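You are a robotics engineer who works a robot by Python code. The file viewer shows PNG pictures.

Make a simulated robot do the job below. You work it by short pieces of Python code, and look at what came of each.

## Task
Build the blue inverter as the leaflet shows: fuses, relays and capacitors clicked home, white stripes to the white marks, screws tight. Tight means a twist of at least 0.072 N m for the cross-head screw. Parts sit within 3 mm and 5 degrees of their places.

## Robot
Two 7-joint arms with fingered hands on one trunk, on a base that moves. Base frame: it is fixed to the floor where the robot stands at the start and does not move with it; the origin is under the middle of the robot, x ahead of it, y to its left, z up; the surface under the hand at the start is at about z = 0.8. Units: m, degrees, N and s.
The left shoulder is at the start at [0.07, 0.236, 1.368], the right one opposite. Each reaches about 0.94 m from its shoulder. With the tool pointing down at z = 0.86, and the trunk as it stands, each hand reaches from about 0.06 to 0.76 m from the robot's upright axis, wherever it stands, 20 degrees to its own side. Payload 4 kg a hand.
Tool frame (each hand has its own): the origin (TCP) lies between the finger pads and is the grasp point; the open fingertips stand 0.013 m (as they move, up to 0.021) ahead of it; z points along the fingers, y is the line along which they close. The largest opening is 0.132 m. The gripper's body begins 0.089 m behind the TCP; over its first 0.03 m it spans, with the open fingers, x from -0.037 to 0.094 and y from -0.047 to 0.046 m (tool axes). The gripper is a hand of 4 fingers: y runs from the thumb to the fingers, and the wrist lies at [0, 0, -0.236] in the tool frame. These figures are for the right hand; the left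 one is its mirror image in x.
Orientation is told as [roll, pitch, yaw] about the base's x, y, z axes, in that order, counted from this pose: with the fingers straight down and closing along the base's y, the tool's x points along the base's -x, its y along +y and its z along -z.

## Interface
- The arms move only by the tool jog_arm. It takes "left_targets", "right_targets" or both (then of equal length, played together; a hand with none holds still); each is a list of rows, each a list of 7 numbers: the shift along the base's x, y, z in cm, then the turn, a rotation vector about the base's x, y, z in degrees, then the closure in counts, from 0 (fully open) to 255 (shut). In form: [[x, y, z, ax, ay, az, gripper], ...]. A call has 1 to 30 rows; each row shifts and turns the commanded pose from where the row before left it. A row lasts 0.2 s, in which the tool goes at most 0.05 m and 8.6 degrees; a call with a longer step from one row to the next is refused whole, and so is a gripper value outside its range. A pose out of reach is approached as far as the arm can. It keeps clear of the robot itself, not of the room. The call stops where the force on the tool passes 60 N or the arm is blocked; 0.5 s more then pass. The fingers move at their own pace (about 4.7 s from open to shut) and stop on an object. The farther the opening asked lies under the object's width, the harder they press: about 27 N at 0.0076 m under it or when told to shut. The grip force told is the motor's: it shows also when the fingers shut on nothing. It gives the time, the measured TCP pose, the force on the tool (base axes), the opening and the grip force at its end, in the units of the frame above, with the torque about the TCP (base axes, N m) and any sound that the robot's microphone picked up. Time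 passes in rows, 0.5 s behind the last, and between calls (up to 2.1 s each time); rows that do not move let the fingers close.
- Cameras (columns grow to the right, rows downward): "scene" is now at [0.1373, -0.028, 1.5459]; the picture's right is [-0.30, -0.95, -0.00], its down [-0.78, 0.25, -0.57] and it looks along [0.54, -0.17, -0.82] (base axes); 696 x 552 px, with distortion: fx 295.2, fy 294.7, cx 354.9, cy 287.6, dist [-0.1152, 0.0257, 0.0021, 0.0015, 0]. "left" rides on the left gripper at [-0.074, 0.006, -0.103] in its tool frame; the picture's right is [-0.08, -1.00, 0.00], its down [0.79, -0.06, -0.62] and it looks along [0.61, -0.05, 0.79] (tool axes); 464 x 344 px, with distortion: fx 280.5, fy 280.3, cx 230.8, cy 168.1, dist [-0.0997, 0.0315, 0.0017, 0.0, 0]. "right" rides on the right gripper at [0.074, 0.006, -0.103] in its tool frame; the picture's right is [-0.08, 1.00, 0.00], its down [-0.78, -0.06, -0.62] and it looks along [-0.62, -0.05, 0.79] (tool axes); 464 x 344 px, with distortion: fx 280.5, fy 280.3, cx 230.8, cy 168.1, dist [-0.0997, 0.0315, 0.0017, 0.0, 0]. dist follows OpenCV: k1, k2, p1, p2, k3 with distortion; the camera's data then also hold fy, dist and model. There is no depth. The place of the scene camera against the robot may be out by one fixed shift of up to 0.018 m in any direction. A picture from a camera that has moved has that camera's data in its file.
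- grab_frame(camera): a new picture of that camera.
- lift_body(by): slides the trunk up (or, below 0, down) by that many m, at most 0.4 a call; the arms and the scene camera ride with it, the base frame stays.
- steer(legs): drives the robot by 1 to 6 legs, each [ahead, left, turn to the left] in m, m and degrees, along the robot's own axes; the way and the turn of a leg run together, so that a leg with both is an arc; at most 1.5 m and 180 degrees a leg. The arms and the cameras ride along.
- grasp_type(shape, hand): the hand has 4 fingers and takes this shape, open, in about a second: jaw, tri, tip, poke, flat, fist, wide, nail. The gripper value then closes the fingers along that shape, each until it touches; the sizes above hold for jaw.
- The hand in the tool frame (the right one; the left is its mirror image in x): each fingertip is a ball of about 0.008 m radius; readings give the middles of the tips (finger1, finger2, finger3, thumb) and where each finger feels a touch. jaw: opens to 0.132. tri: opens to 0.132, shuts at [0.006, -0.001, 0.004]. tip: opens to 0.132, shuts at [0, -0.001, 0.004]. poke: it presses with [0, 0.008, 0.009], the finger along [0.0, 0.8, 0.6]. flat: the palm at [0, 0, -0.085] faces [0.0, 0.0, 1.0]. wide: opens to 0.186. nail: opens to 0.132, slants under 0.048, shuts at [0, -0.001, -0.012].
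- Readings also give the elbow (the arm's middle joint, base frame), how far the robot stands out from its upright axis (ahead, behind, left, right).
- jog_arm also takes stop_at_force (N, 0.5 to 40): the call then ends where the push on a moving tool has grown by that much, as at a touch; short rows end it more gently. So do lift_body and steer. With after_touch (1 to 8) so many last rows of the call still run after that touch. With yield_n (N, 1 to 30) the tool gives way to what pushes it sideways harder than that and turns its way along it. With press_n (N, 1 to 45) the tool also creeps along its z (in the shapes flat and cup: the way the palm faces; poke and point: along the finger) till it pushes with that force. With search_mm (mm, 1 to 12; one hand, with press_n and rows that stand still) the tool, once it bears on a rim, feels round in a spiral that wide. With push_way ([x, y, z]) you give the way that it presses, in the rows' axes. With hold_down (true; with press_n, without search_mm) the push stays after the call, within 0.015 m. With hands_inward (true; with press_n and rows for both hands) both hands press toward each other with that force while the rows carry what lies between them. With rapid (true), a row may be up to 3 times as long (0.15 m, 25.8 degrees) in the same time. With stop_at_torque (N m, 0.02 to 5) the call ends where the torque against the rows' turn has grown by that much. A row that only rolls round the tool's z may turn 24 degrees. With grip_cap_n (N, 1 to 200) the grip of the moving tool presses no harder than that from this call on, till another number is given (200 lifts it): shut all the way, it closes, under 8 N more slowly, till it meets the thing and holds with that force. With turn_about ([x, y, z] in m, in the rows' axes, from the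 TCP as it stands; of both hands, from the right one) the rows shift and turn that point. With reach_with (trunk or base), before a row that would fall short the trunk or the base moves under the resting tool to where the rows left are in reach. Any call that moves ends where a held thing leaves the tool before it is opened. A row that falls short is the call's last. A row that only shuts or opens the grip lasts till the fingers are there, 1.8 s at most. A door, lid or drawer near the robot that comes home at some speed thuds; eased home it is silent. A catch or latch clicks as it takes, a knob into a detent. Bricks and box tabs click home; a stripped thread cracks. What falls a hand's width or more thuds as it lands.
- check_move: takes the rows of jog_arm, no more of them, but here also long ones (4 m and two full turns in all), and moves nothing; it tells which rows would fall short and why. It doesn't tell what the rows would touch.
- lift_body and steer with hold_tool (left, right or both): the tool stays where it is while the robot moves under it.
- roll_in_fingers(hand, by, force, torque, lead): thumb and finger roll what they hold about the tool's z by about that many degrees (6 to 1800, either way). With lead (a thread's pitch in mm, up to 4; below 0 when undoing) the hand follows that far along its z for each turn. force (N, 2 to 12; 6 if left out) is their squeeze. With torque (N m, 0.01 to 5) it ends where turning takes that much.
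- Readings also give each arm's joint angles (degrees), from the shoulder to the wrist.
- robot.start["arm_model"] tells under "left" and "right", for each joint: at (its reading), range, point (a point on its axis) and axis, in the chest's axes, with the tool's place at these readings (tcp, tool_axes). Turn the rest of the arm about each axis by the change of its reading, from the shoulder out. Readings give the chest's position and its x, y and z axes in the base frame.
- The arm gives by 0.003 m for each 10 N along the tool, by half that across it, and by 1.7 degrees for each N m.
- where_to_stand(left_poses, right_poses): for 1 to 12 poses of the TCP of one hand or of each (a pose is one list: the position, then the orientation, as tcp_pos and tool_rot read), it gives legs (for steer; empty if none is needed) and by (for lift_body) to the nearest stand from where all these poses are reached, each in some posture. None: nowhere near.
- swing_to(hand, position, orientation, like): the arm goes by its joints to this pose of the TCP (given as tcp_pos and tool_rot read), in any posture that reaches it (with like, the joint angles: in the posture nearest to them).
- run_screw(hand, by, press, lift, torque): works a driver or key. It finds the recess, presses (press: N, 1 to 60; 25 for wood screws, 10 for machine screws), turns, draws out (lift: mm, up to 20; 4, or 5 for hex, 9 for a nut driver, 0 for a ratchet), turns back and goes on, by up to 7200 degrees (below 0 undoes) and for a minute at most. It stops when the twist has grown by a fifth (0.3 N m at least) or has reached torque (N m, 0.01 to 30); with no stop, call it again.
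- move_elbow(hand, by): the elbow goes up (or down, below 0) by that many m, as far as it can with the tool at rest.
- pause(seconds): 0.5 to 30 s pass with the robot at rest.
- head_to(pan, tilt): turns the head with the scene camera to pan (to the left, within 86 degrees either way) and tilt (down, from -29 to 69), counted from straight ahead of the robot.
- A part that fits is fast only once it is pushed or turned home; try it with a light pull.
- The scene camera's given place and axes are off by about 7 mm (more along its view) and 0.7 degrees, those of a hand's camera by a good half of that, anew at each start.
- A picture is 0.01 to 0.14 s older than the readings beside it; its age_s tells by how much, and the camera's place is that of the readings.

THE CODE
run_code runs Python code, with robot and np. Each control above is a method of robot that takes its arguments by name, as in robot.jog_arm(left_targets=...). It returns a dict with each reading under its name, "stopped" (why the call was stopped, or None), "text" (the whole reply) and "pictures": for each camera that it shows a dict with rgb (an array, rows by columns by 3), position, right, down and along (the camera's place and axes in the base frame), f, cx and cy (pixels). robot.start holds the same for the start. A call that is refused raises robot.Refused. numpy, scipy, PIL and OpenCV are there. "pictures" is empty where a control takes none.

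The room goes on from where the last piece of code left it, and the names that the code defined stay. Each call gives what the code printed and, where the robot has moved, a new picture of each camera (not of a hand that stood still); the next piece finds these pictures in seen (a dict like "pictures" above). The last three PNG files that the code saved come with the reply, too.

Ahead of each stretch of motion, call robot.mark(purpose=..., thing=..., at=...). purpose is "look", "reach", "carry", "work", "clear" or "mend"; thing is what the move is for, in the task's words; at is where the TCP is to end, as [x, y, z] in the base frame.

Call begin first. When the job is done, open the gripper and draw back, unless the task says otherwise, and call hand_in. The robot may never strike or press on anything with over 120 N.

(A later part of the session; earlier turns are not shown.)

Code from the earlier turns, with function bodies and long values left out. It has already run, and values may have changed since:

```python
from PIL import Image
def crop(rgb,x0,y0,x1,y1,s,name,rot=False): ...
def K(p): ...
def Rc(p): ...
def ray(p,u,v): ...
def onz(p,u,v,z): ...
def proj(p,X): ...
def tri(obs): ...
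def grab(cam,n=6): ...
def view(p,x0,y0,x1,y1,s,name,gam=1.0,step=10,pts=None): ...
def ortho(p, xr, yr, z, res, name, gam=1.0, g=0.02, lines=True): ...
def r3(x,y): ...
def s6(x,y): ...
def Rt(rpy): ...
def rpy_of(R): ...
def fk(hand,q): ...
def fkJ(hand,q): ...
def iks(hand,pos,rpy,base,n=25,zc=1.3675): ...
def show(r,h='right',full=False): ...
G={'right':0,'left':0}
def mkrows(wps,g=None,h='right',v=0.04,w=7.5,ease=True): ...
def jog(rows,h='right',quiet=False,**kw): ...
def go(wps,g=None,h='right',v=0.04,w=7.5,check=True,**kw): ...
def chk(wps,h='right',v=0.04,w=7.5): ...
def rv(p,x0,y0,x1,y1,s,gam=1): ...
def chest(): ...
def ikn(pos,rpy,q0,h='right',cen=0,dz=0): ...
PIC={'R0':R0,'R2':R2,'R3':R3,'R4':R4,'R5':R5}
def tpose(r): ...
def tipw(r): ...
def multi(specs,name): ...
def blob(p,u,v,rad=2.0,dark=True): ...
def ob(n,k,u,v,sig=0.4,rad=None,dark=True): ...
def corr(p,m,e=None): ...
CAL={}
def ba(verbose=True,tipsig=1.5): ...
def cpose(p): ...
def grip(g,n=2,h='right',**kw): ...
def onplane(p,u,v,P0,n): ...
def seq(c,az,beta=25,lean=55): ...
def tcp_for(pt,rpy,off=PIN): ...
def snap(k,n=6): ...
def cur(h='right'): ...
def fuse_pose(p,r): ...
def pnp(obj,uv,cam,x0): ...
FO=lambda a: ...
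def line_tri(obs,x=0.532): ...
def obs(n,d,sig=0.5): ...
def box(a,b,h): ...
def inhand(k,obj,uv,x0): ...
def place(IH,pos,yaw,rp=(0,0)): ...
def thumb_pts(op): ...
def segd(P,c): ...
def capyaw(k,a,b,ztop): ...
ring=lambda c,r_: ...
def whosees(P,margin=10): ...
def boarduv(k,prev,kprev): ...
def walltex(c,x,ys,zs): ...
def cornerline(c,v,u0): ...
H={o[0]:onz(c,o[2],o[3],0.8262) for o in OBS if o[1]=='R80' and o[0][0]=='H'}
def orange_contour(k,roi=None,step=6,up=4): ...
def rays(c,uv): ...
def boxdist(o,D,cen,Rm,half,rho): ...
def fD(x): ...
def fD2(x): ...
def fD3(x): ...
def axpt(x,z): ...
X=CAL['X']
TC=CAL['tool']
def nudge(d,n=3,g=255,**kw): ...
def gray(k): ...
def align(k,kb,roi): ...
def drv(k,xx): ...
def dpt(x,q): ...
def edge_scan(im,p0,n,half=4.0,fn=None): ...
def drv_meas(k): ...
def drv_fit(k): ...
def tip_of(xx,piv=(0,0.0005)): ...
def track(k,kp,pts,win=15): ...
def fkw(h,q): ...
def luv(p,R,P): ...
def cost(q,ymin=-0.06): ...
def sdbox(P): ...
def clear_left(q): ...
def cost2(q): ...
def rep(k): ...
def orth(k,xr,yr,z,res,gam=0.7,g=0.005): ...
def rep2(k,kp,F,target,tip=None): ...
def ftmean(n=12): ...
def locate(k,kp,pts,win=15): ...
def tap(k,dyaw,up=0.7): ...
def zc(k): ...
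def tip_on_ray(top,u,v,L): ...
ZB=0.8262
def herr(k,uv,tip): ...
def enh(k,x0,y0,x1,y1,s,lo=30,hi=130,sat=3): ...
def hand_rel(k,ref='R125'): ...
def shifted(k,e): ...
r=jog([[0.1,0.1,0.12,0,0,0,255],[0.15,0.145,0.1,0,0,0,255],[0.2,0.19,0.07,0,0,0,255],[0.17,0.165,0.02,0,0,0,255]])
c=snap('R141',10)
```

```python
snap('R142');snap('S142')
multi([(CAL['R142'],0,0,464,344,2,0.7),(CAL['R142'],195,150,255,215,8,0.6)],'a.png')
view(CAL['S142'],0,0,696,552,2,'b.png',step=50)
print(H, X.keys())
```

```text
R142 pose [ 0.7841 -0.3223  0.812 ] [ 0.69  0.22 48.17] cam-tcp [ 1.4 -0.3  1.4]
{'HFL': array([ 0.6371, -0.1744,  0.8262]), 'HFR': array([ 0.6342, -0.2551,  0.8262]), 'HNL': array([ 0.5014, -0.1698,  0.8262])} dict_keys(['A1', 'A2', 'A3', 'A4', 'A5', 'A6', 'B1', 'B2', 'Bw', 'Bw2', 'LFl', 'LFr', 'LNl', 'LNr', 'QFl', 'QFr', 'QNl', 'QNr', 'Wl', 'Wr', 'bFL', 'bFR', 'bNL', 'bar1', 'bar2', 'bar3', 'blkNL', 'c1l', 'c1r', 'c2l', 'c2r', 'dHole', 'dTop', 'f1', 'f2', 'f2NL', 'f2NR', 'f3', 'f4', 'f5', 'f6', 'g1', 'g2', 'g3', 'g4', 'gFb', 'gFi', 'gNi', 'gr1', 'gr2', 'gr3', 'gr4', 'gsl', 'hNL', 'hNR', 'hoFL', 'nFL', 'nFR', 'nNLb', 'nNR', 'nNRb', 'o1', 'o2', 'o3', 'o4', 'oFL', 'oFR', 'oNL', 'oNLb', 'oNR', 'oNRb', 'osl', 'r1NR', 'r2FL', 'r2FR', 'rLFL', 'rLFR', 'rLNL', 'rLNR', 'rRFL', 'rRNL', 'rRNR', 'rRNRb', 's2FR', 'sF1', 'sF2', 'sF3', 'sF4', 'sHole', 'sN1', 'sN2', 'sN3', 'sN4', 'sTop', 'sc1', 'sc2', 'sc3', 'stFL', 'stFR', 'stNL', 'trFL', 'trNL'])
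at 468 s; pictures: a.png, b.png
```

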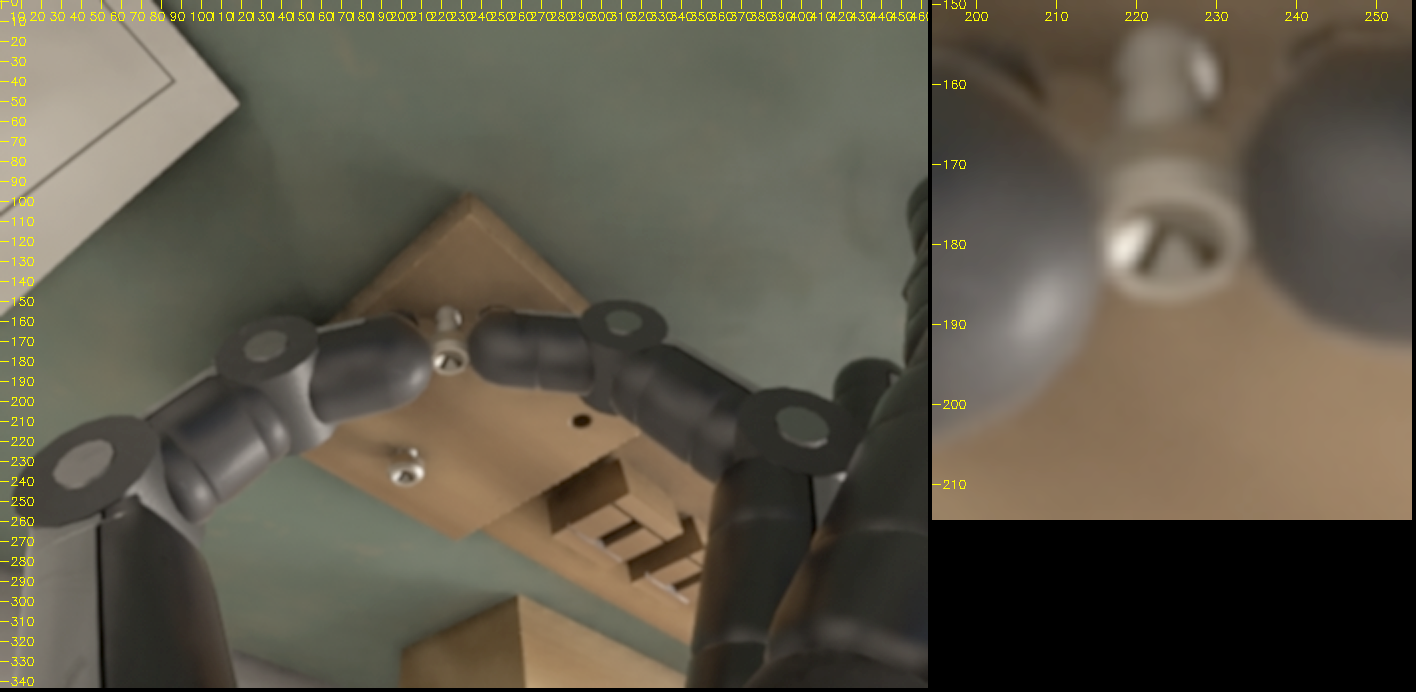

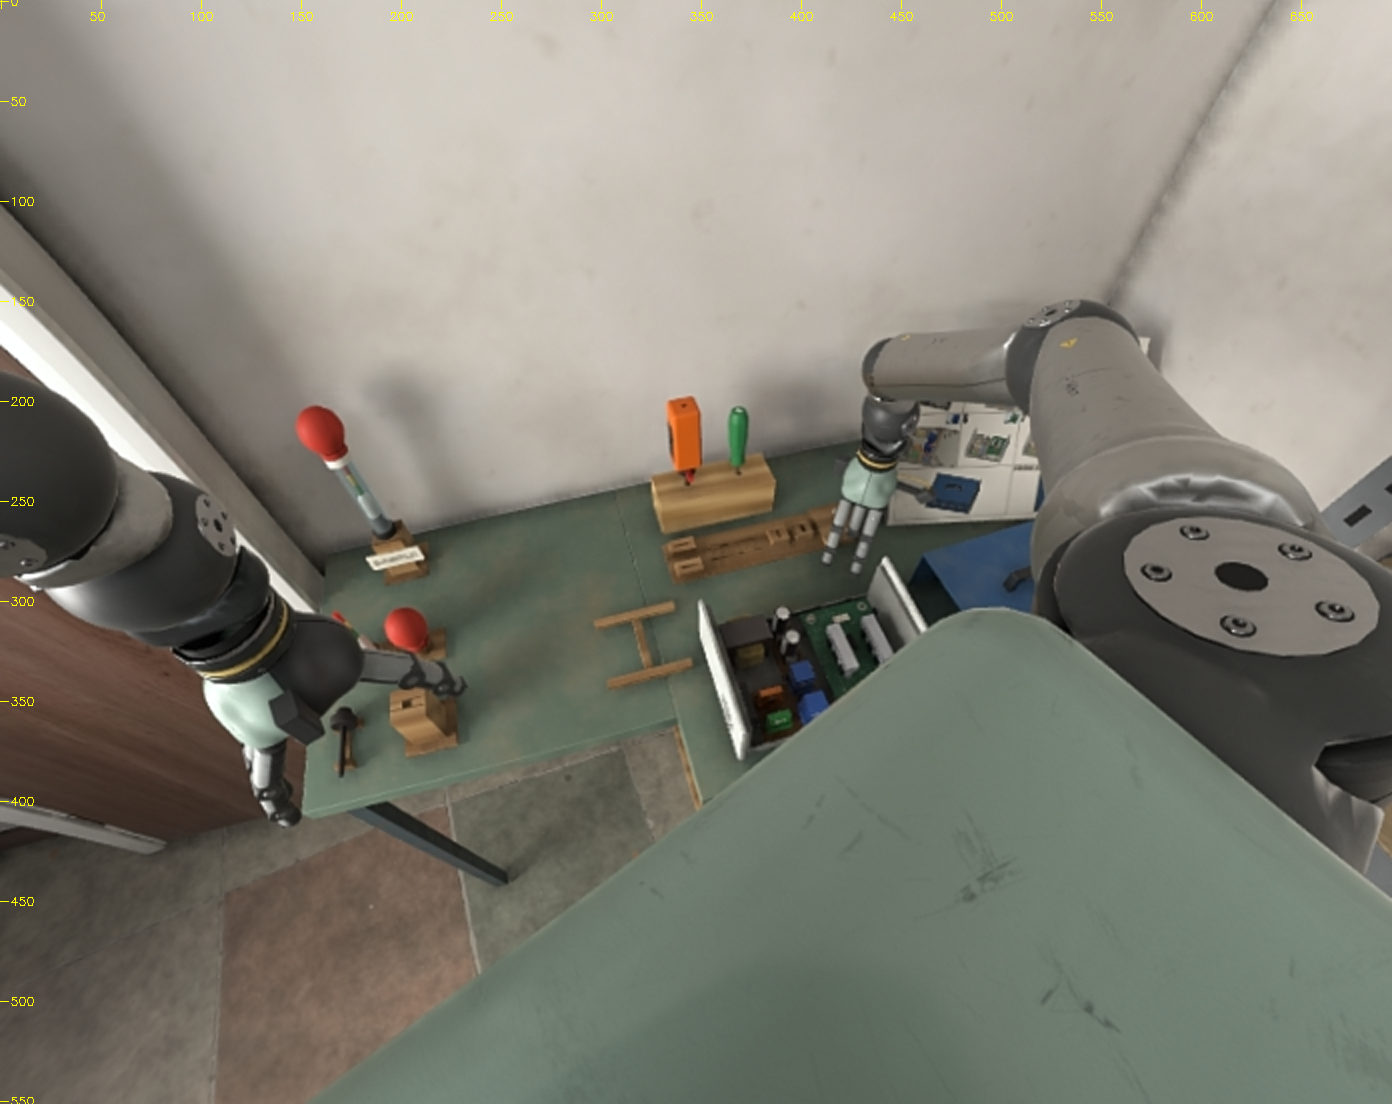

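```python
robot.mark(purpose='carry',thing='screw',at=[0.501,-0.170,0.829])
jog([[0,0,0.2,0,0,0,255],[0,0,0.3,0,0,0,255],[0,0,0.4,0,0,0,255],[0,0,0.6,0,0,0,255],[0,0,0.8,0,0,0,255],[0,0,0.8,0,0,0,255],[0,0,0.6,0,0,0,255],[0,0,0.3,0,0,0,255]])
snap('R143')
multi([(CAL['R143'],0,0,464,344,2,0.7),(CAL['R143'],195,135,255,200,8,0.6)],'a.png')
```

```text
time: 470.3 | tcp_pos: [0.7841, -0.3214, 0.8511] | tool_rot: [0.7, 0.2, 48.2] | force: [0.3, -0.3, 0.1] | ft_torque: [0.02, 0.01, 0.01] | opening: 0.0065 | grip_force: 1.6 | touch: [-, [-0.001, 0.0029, -0.0119], -, [-0.0008, -0.0062, -0.0119]] | joint angles: [76.0, 65.1, -112.4, 57.5, -56.9, 13.2, -30.7] | elbow: [0.5356, -0.3146, 1.3108] | right joints allow a turn about the tool's z of: [220.0, -150.0] | chest position: [0.1359, 0.1104, 1.365] | STOP: None
R143 pose [ 0.7843 -0.3217  0.8514] [ 0.7   0.19 48.21] cam-tcp [ 1.5 -2.   1.7]
at 470 s; pictures: scene, right, a.png
```

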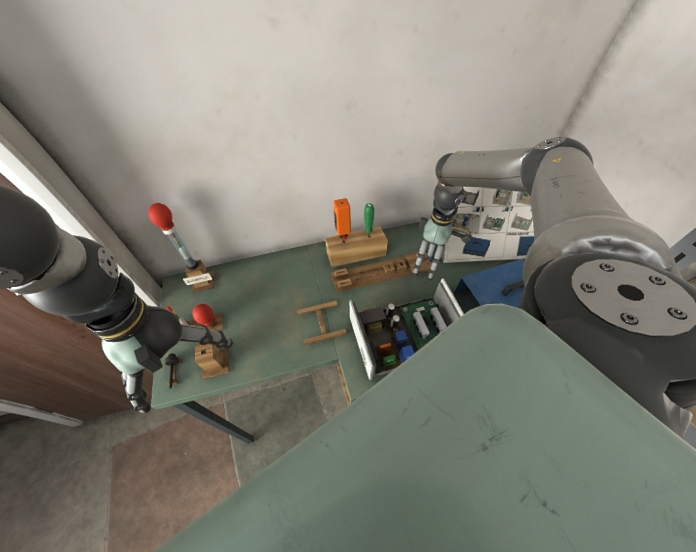

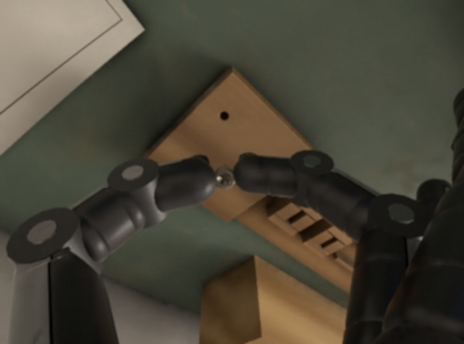

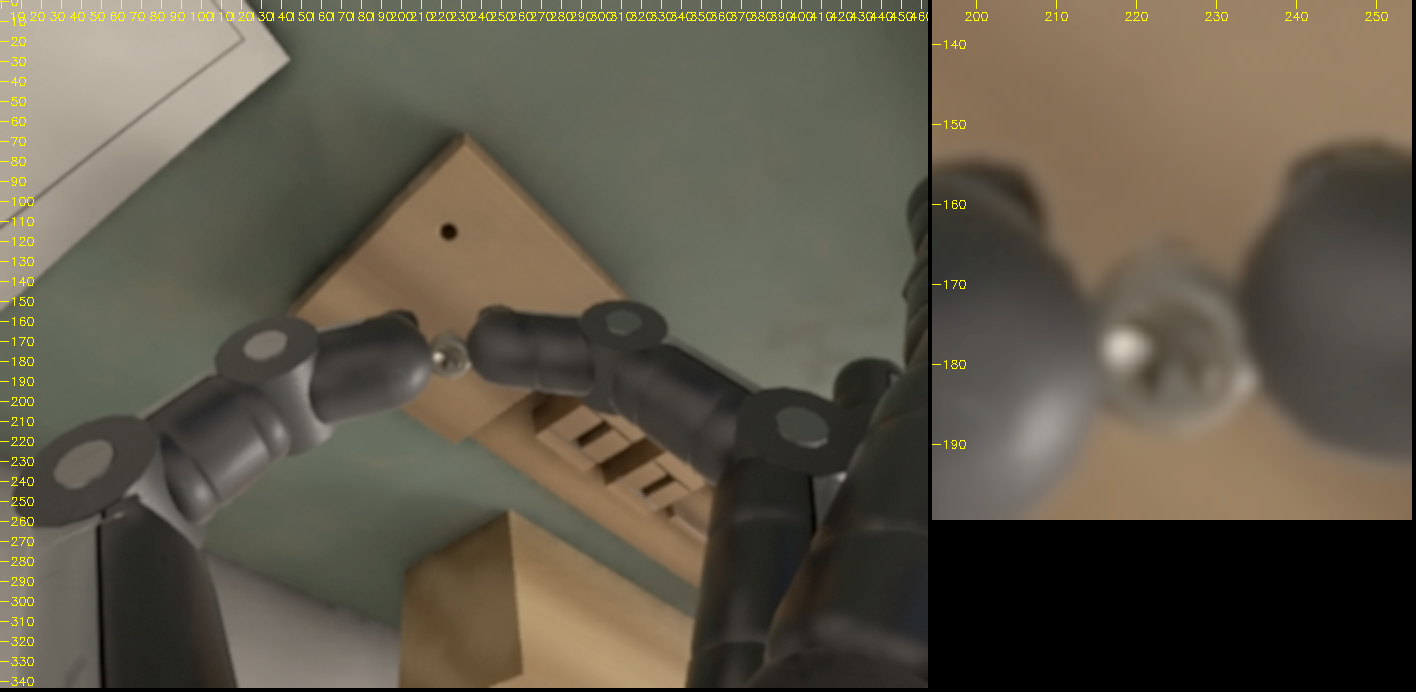

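```python
print(proj(CAL['R143'],[[0.826,-0.301,0.8185],[0.826,-0.301,0.8117]]))
snap('R144',12);snap('S144',12)
a=enh('R144',200,150,250,200,14,50,170,2);b=enh('R142',200,150,250,200,14,50,170,2)
Image.fromarray(np.hstack([a,b])).save('a.png')
p,R=cur();print(proj(CAL['S144'],[p]))
u,v=proj(CAL['S144'],[p])[0].astype(int)
view(CAL['S144'],u-30,v-30,u+30,v+30,12,'b.png',gam=0.7)
```

```text
[[204.8249 185.8533]
 [205.4385 178.8273]]
R144 pose [ 0.7843 -0.3217  0.8514] [ 0.7   0.19 48.21] cam-tcp [ 1.5 -2.   1.7]
[[430.1447 255.8651]]
at 470 s; pictures: a.png, b.png
```

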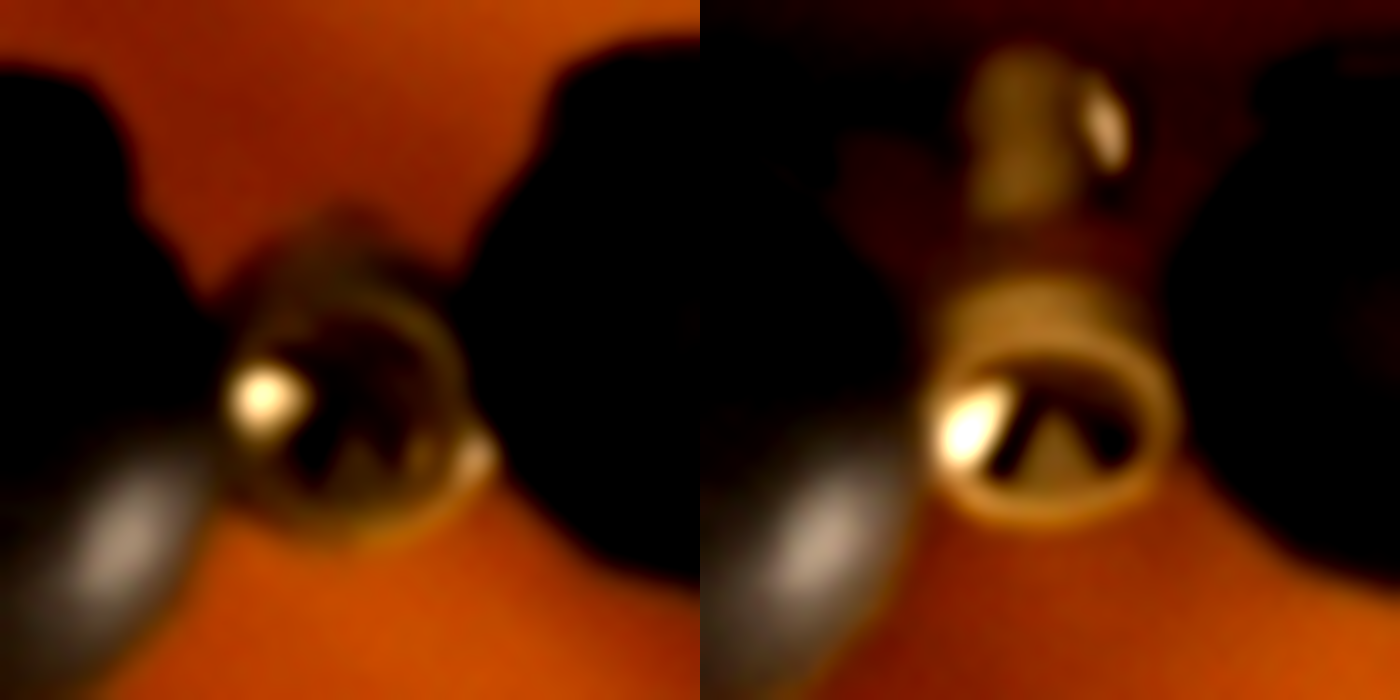

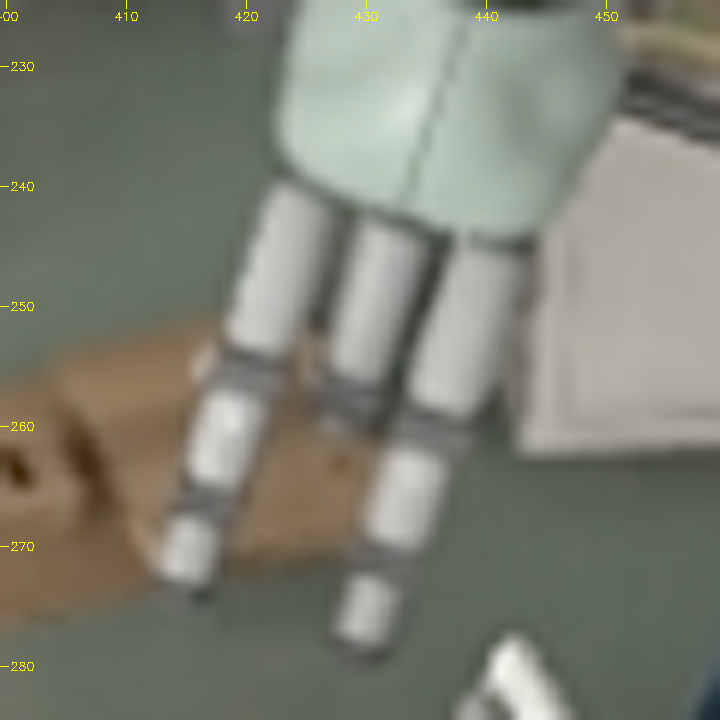

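```python
print([k for k in PIC if k[0]=='R' and k[1:].isdigit() and int(k[1:])>115])
top=onplane(TC,224.7,179.7,[0,0,-0.0135],[0,0,1]);print('top',top)
for v_ in (165,167,168.5,170):
    t=tip_on_ray(top,223.7,v_,0.0165);d=(t-top)/0.0165;print(v_,t,np.degrees(np.arcsin(d[:2])))
p,R=cur()
chk([((0.775,-0.315,0.925),(0.7,3,54)),((0.64,-0.24,0.95),(0.7,13,78)),((0.512,-0.176,0.925),(0.7,20,97)),((0.501,-0.172,0.865),(0.7,20,97))])
```

```text
['R116', 'R117', 'R118', 'R119', 'R120', 'R121', 'R122', 'R123', 'R124', 'R125', 'R126', 'R127', 'R128', 'R129', 'R130', 'R131', 'R132', 'R133', 'R134', 'R135', 'R136', 'R137', 'R138', 'R139', 'R140', 'R141', 'R142', 'R143', 'R144']
top [-0.0007 -0.0009 -0.0135]
165 [-0.0054 -0.002   0.0023] [-16.348   -3.7526]
167 [-0.0063 -0.0021  0.002 ] [-19.6261  -4.0209]
168.5 [-0.0069 -0.0021  0.0017] [-22.0542  -4.2142]
170 [-0.0076 -0.0022  0.0015] [-24.4601  -4.4008]
12 every row is in reach
right fingertips at the last pose, as now bent (base frame): [[0.409, -0.203, 0.88], [0.49, -0.17, 0.876], [0.404, -0.16, 0.865], [0.514, -0.167, 0.878]]
at 470 s; pictures: scene
```

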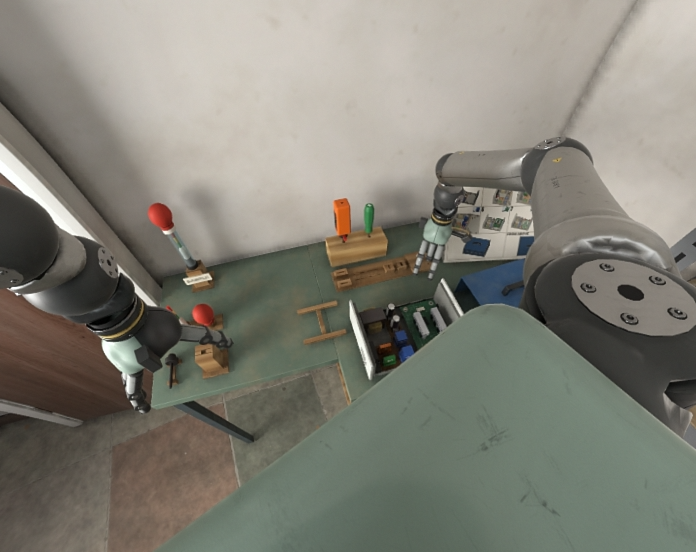

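```python
multi([(CAL[k],195,130,255,200,6,0.6) for k in ('R122','R123','R124','R125','R126','R127','R128','R129')],'a.png')
print(whosees(H['HNL']))
```

```text
[('R0', 385, 76, 0.48), ('S0', 362, 317, 0.82), ('S3', 422, 352, 0.81), ('S8', 423, 351, 0.81), ('S16', 423, 351, 0.81), ('S21', 423, 351, 0.81), ('S30', 423, 352, 0.81), ('S44', 423, 352, 0.81), ('S45', 423, 352, 0.81), ('R52', 291, 200, 0.22), ('S52', 423, 352, 0.81), ('R53', 296, 220, 0.21), ('R54', 297, 225, 0.21), ('R55', 301, 230, 0.21), ('R56', 293, 165, 0.26), ('R60', 220, 17, 0.14), ('R61', 224, 21, 0.13), ('R62', 226, 24, 0.12), ('R63', 227, 26, 0.12), ('R67', 305, 195, 0.19), ('S67', 423, 352, 0.81), ('R68', 313, 208, 0.18), ('R69', 315, 210, 0.18), ('R70', 321, 215, 0.17), ('R71', 317, 214, 0.17), ('R72', 307, 188, 0.29), ('S72', 423, 352, 0.81), ('R77', 202, 204, 0.2), ('S77', 423, 352, 0.81), ('R78', 204, 226, 0.19), ('R79', 205, 226, 0.19), ('S79', 423, 352, 0.81), ('R80', 252, 198, 0.29), ('S80', 423, 352, 0.81), ('S81', 423, 352, 0.81), ('S85', 423, 352, 0.81), ('S86', 423, 352, 0.81), ('S88', 423, 352, 0.81), ('S89', 423, 352, 0.81), ('S91', 423, 352, 0.81), ('S93', 423, 352, 0.81), ('S95', 423, 352, 0.81), ('S98', 423, 351, 0.81), ('S99', 423, 352, 0.81), ('S100', 423, 352, 0.81), ('S102', 423, 352, 0.81), ('S103', 423, 352, 0.81), ('S105', 423, 351, 0.81), ('S106', 423, 352, 0.81), ('S107', 423, 352, 0.81), ('S109', 423, 352, 0.81), ('S110', 423, 352, 0.81), ('S111', 423, 352, 0.81), ('S112', 423, 352, 0.81), ('S113', 423, 352, 0.81), ('S114', 423, 352, 0.81), ('S115', 423, 352, 0.81), ('S116', 423, 352, 0.81), ('S119', 423, 352, 0.81), ('S124', 423, 352, 0.81), ('R125', 49, 167, 0.22), ('R126', 40, 180, 0.22), ('R127', 33, 184, 0.21), ('R128', 33, 185, 0.21), ('R129', 36, 181, 0.21), ('R130',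 31, 185, 0.21), ('R131', 30, 188, 0.21), ('R132', 58, 144, 0.24), ('S142', 423, 352, 0.81), ('S144', 423, 351, 0.81)]
at 470 s; pictures: a.png
```

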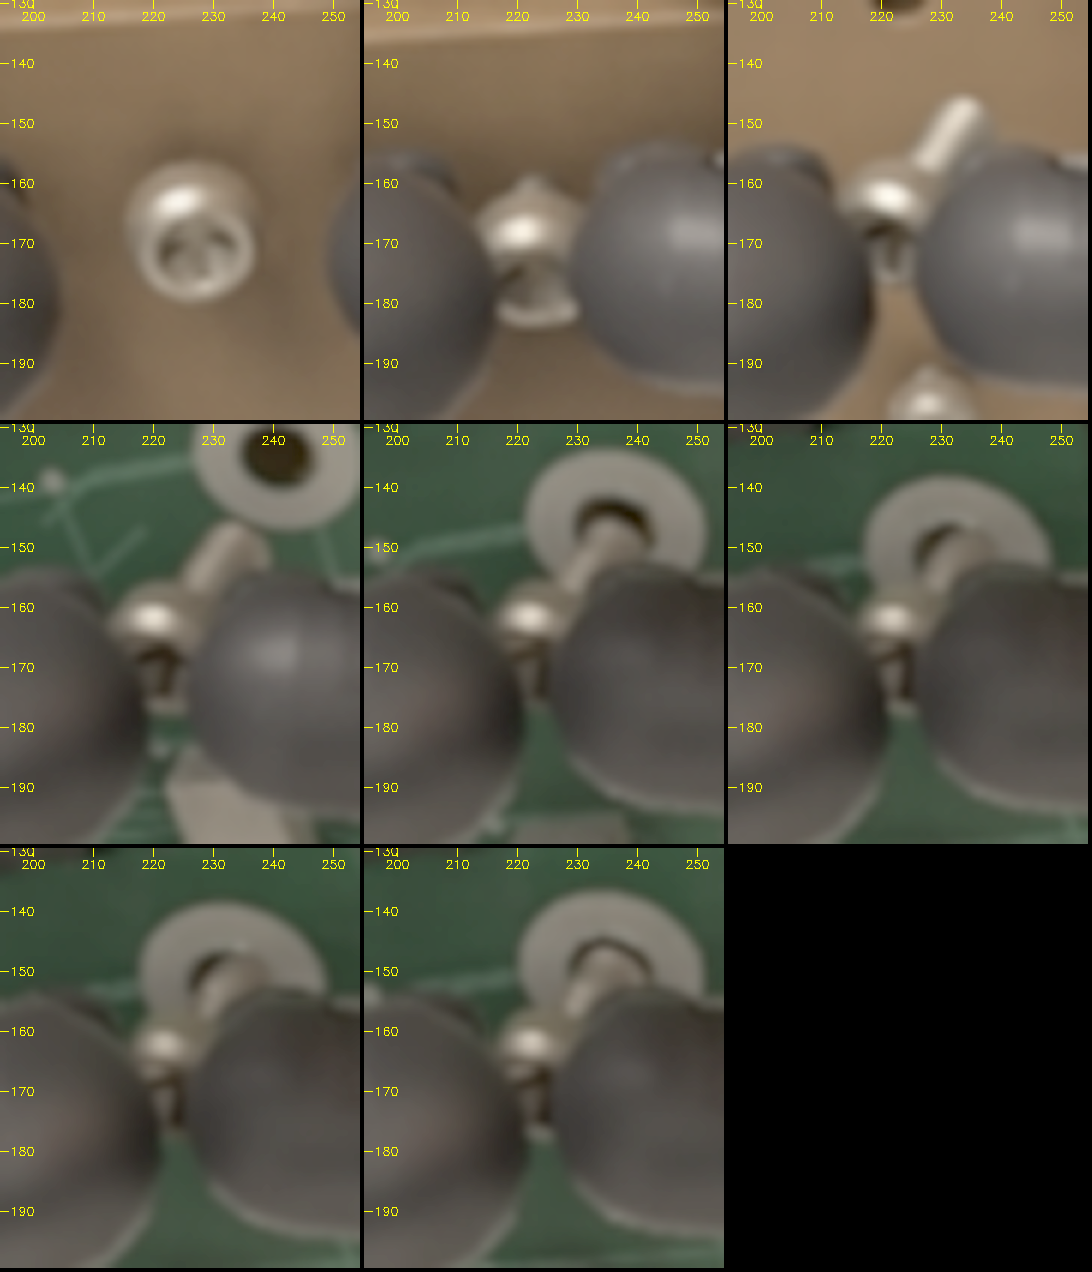

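```python
tip2=tip_on_ray(top,223.7,168.5,0.0165)
rp=(3.0,20,97)
tg=tcp_for(H['HNL']+[0,0,0.04],rp,off=tip2);print(tg, Rt(rp)@((tip2-top)/0.0165))
go([((0.775,-0.315,0.925),(0.7,3,54)),((0.64,-0.24,0.95),(2,13,78)),(tg+[0.012,-0.004,0.06],rp),(tg,rp)],v=0.03,w=6)
snap('R145',10);snap('S145')
multi([(CAL['R145'],0,0,464,344,2,0.7,[H['HNL']]),(CAL['R145'],195,125,255,200,8,0.6,[H['HNL']])],'a.png')
```

```text
[ 0.5001 -0.1759  0.8703] [ 0.0205  0.0387 -0.999 ]
time: 473.9 | tcp_pos: [0.4996, -0.1762, 0.8713] | tool_rot: [3.1, 20.0, 96.8] | force: [0.6, 0.2, 0.2] | ft_torque: [0.04, -0.01, -0.01] | opening: 0.0063 | grip_force: 2.5 | touch: [-, [-0.0011, 0.0024, -0.012], -, [-0.0014, -0.0058, -0.012]] | joint angles: [84.1, 61.3, -131.7, 128.4, -75.0, -31.0, -6.6] | elbow: [0.552, -0.2998, 1.3251] | right joints allow a turn about the tool's z of: [180.0, -160.0] | chest position: [0.1349, 0.1112, 1.3635] | STOP: None
R145 pose [ 0.4996 -0.1762  0.8713] [ 3.19 20.02 96.87] cam-tcp [ 0.1  0.2 -0. ]
at 474 s; pictures: scene, right, a.png
```

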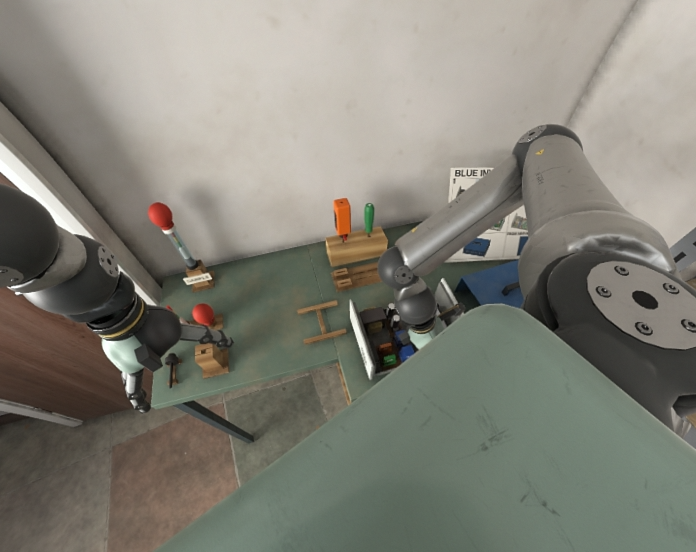

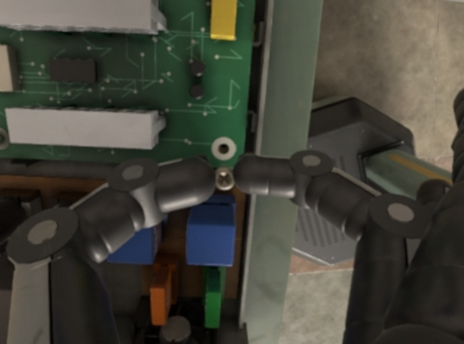

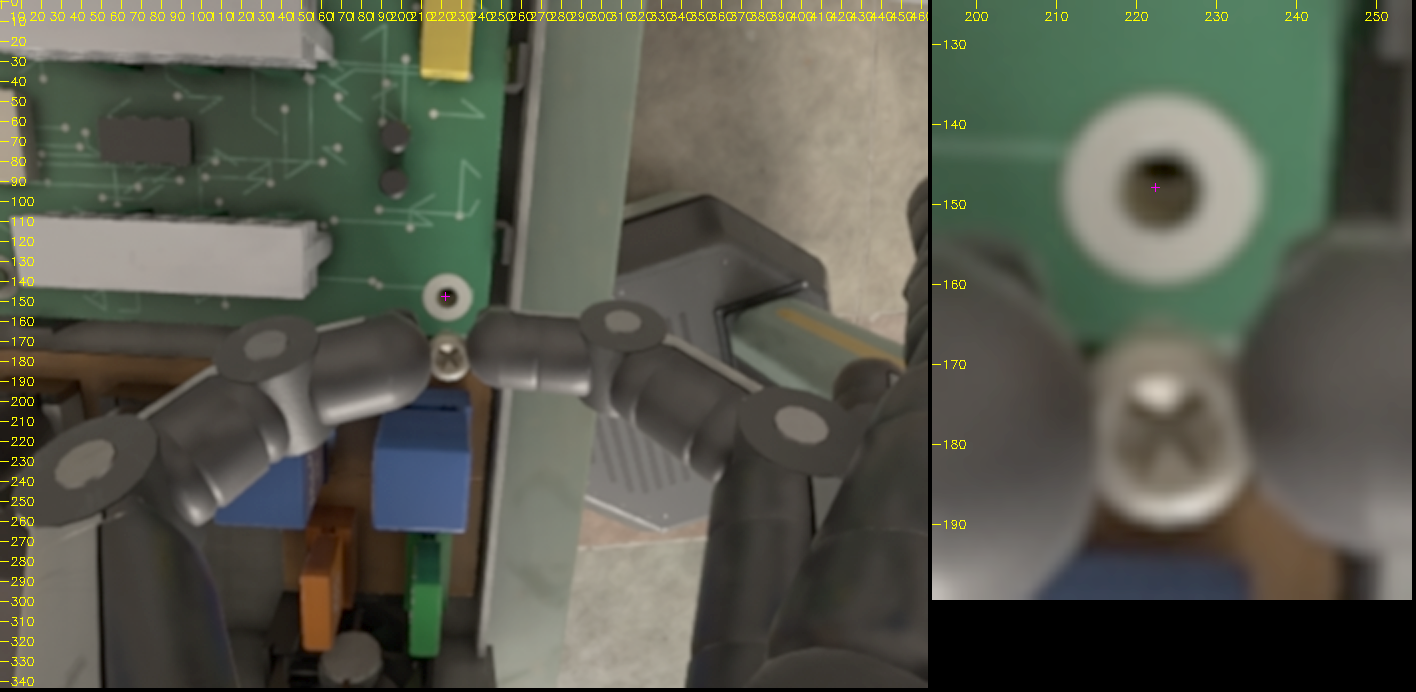

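```python
Image.fromarray(enh('R145',200,150,250,200,16,50,170,2)).save('a.png')
g=PIC['R145']['rgb'].astype(float);print(np.round(g[160:172,217:231,0]-g[160:172,217:231,1]).astype(int))
top=onplane(TC,224.2,180.7,[0,0,-0.0135],[0,0,1]);tip2=tip_on_ray(top,223.3,168.8,0.0165);print(top,tip2)
d=herr('R145',(223,148),tip2)
print(onz(CAL['R145'],223.1,148.1,ZB))
```

```text
[[-22 -20 -18 -16 -15 -14 -13 -14 -15 -18 -21 -25 -29 -32]
 [-25 -25 -24 -24 -24 -23 -24 -24 -25 -27 -29 -31 -33 -35]
 [-26 -26 -26 -27 -27 -27 -28 -29 -30 -31 -32 -34 -34 -35]
 [-26 -25 -26 -26 -25 -24 -25 -26 -28 -30 -32 -34 -35 -35]
 [-24 -24 -22 -20 -19 -18 -17 -19 -22 -25 -29 -31 -33 -33]
 [-22 -20 -17 -14 -11  -9  -9 -12 -14 -18 -22 -26 -28 -31]
 [-17 -15 -11  -7  -4  -3  -3  -4  -7 -10 -13 -17 -21 -24]
 [-11  -8  -5  -1   0   1   2   1   0  -1  -4  -8 -11 -15]
 [ -4  -2   2   4   6   6   6   6   5   5   3   0  -3  -6]
 [  1   3   6   8   9   9   9   9   9   8   8   6   4   1]
 [  5   7   9   9  10  11  10  10  10   9   8   8   6   5]
 [  7   8  10  10  11  11  11  11  11   9   9   9   8   7]]
[-0.0012 -0.0012 -0.0135] [-0.0072 -0.0023  0.0019]
R145 hole px 223.19 148.19 hole-tip [ -0.1   0.2 -40.8]
[ 0.501  -0.1697  0.8262]
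at 474 s; pictures: a.png
```

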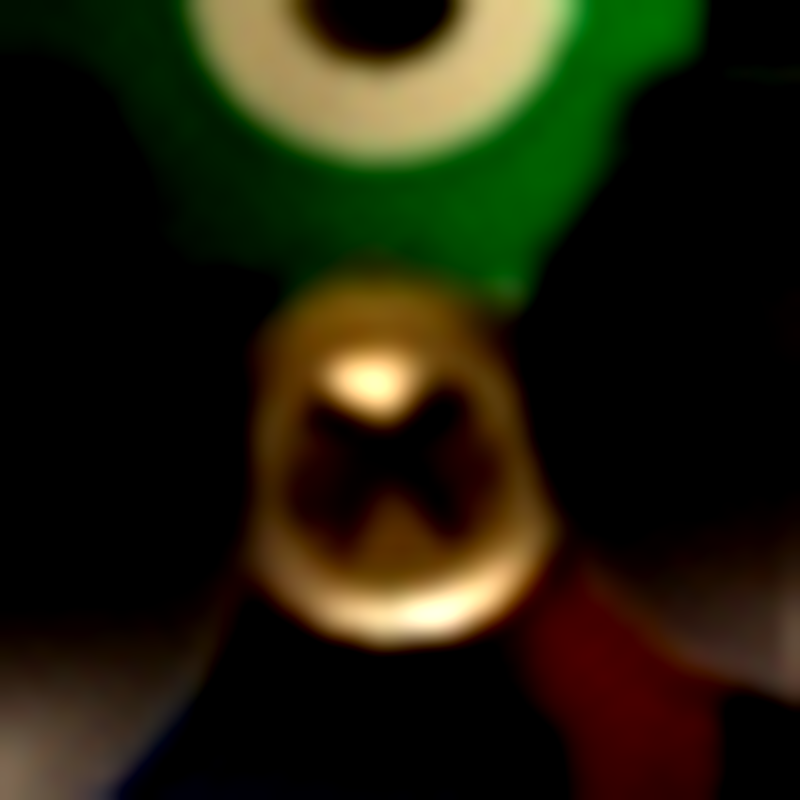

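```python
tip2=tip_on_ray(top,222.7,169.3,0.0165);d=herr('R145',(223,148),tip2)
nudge(d+[-0.0003,-0.0002,0.003],5,stop_at_force=3)
snap('R146',10)
p,R=cpose(PIC['R146']);print('tip',p+R@tip2)
multi([(CAL['R146'],0,0,464,344,2,0.7,[H['HNL']]),(CAL['R146'],195,135,255,200,8,0.6,[H['HNL']])],'a.png')
```

```text
R145 hole px 223.19 148.19 hole-tip [ -0.4   0.  -40.8]
time: 475.8 | tcp_pos: [0.4996, -0.1763, 0.834] | tool_rot: [2.9, 20.2, 96.8] | force: [-1.1, 0.2, -0.5] | ft_torque: [0.0, -0.03, 0.01] | opening: 0.0063 | grip_force: 1.8 | touch: [-, [-0.0016, 0.0033, -0.0116], -, [-0.0016, -0.0068, -0.0121]] | joint angles: [76.0, 59.4, -128.8, 122.2, -70.7, -34.5, -10.3] | elbow: [0.5496, -0.2905, 1.2963] | right joints allow a turn about the tool's z of: [180.0, -160.0] | chest position: [0.1341, 0.1113, 1.3655] | STOP: None
R146 pose [ 0.4997 -0.1767  0.834 ] [ 2.82 20.2  96.82] cam-tcp [ 0.8 -2.8  0.3]
tip [ 0.5015 -0.1702  0.8297]
at 476 s; pictures: scene, right, a.png
```

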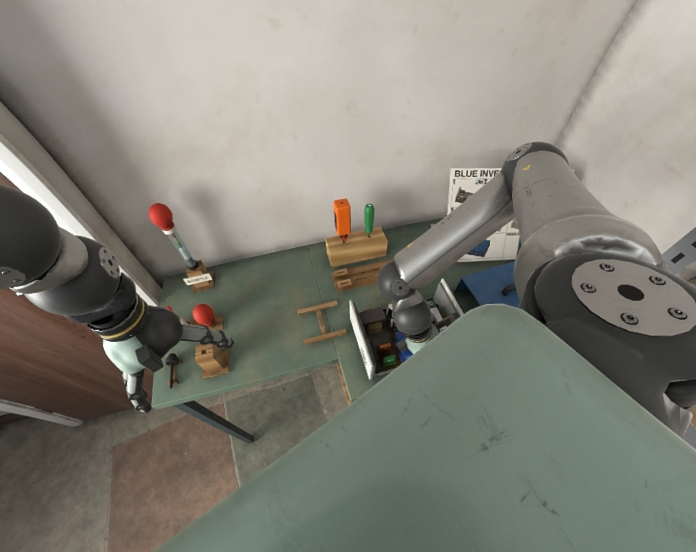

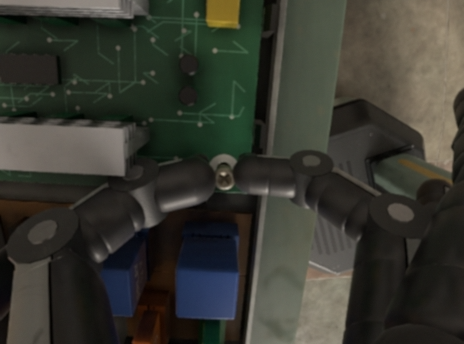

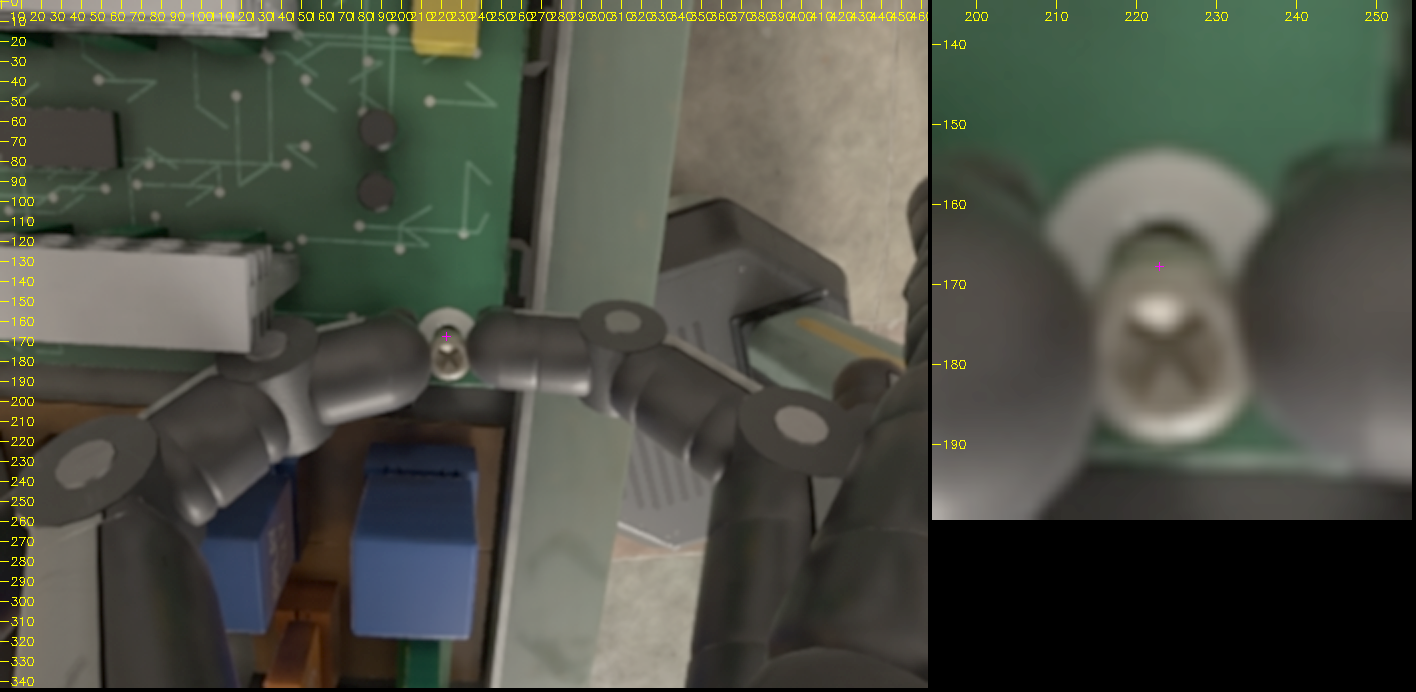

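```python
r=jog([[-0.04,0.02,-0.12,0,0,0,255],[-0.03,0.01,-0.15,0,0,0,255]]+[[0,0,-0.1,0,0,0,255]]*3+[[0,0,-0.07,0,0,0,255]]*3,stop_at_force=1.5)
snap('R147',10)
p,R=cpose(PIC['R147']);print('tip',p+R@tip2)
multi([(CAL['R146'],195,135,255,200,10,0.6,[H['HNL']]),(CAL['R147'],195,135,255,200,10,0.6,[H['HNL']])],'a.png')
```

```text
time: 477.6 | tcp_pos: [0.4978, -0.1756, 0.8268] | tool_rot: [2.9, 20.2, 96.8] | force: [0.0, 0.0, 0.7] | ft_torque: [0.02, 0.0, 0.04] | opening: 0.0063 | grip_force: 1.3 | touch: [-, [-0.0016, 0.0034, -0.0115], -, [-0.0007, -0.0065, -0.012]] | joint angles: [75.0, 58.8, -128.9, 121.2, -69.6, -34.9, -10.8] | elbow: [0.5528, -0.2893, 1.294] | right joints allow a turn about the tool's z of: [180.0, -160.0] | chest position: [0.1342, 0.1115, 1.3653] | STOP: None
R147 pose [ 0.4982 -0.1758  0.8266] [ 2.86 20.14 96.79] cam-tcp [ 2.4 -1.2 -1.3]
tip [ 0.4999 -0.1693  0.8223]
at 478 s; pictures: scene, right, a.png
```

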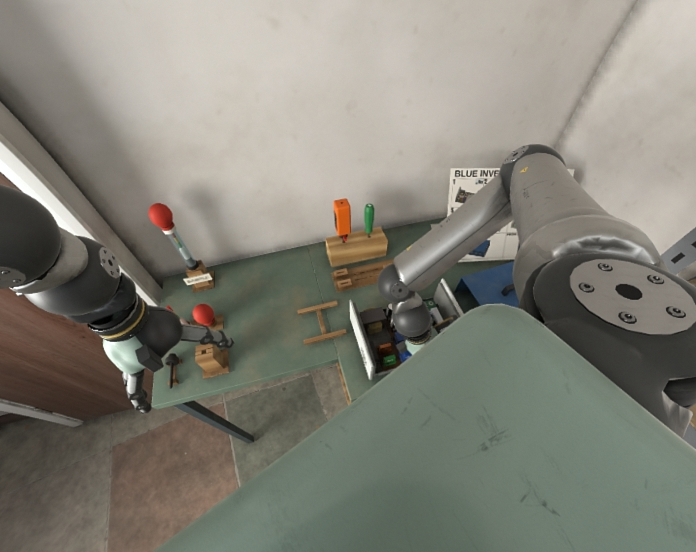

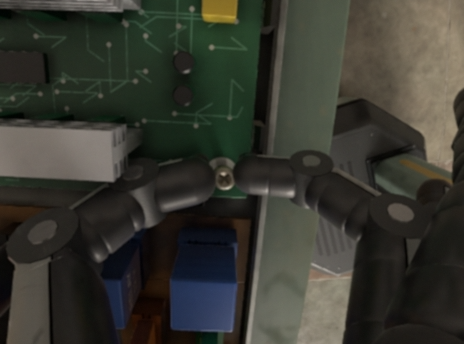

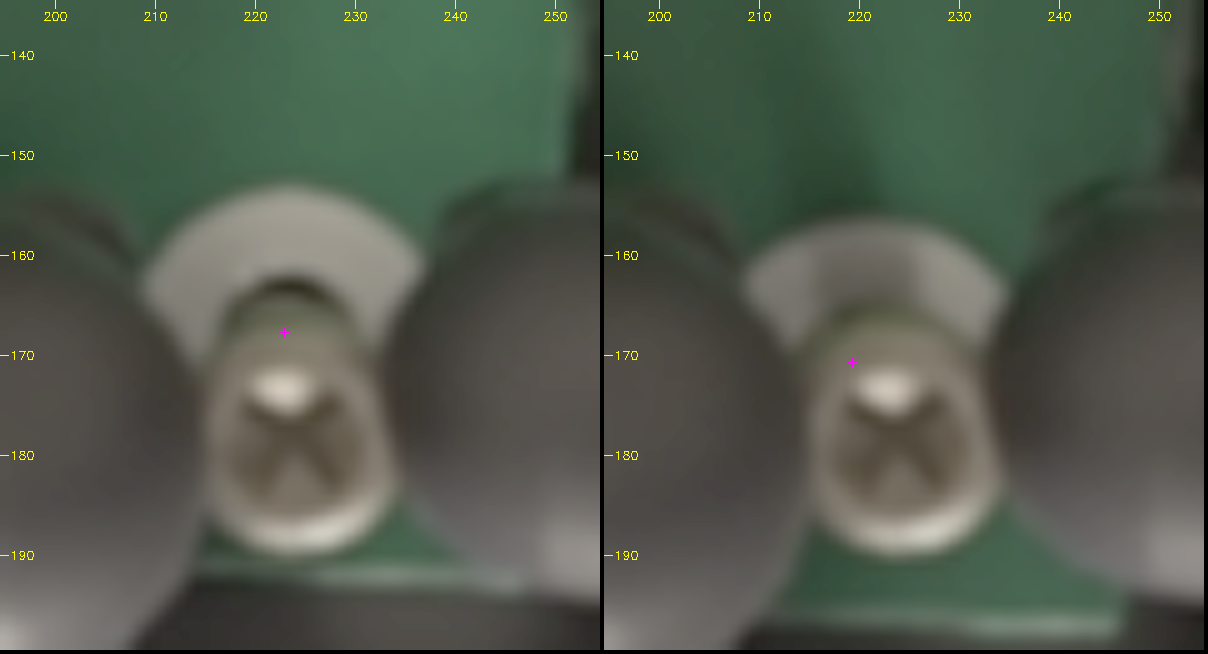

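```python
r=jog([[0,0,-0.065,0,0,0,255]]*4+[[0,0,0,0,0,0,255]]*2,stop_at_force=1.5)
snap('R148',10)
p,R=cpose(PIC['R148']);print('tip',p+R@tip2)
print(locate('R148','R146',[(214,50,ZB),(231,116,ZB),(179,112,ZB),(199,123,ZB),(118,47,ZB),(152,43,ZB),(142,78,ZB),(109,95,ZB),(80,93,ZB),(49,39,ZB)]))
multi([(CAL['R147'],195,135,255,200,10,0.6,[H['HNL']]),(CAL['R148'],195,135,255,200,10,0.6,[H['HNL']])],'a.png')
```

```text
time: 479.0 | tcp_pos: [0.498, -0.1777, 0.8241] | tool_rot: [2.9, 20.2, 96.8] | force: [0.4, 0.4, 1.0] | ft_torque: [0.01, 0.04, 0.0] | opening: 0.0063 | grip_force: 2.5 | touch: [-, [-0.0007, 0.0029, -0.0121], -, [-0.0011, -0.0059, -0.0114]] | joint angles: [74.7, 58.8, -128.9, 120.8, -69.2, -35.0, -11.2] | elbow: [0.5513, -0.2877, 1.2948] | right joints allow a turn about the tool's z of: [180.0, -160.0] | chest position: [0.1341, 0.1115, 1.3653] | stopped in row 5 (right hand): the force on the tool changed by as much as was asked; the commanded pose now lies on the row's line, as far along as the tool got | STOP: stopped in row 5 (right hand): the force on the tool changed by as much as was asked; the commanded pose now lies on the row's line, as far along as the tool got
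R148 pose [ 0.4982 -0.1776  0.8241] [ 2.83 20.12 96.81] cam-tcp [ 1.6  0.5 -0.1]
tip [ 0.5    -0.1711  0.8198]
(array([0.0007, 0.001 , 0.0008]), (10, 0.24))
at 479 s; pictures: scene, a.png
```

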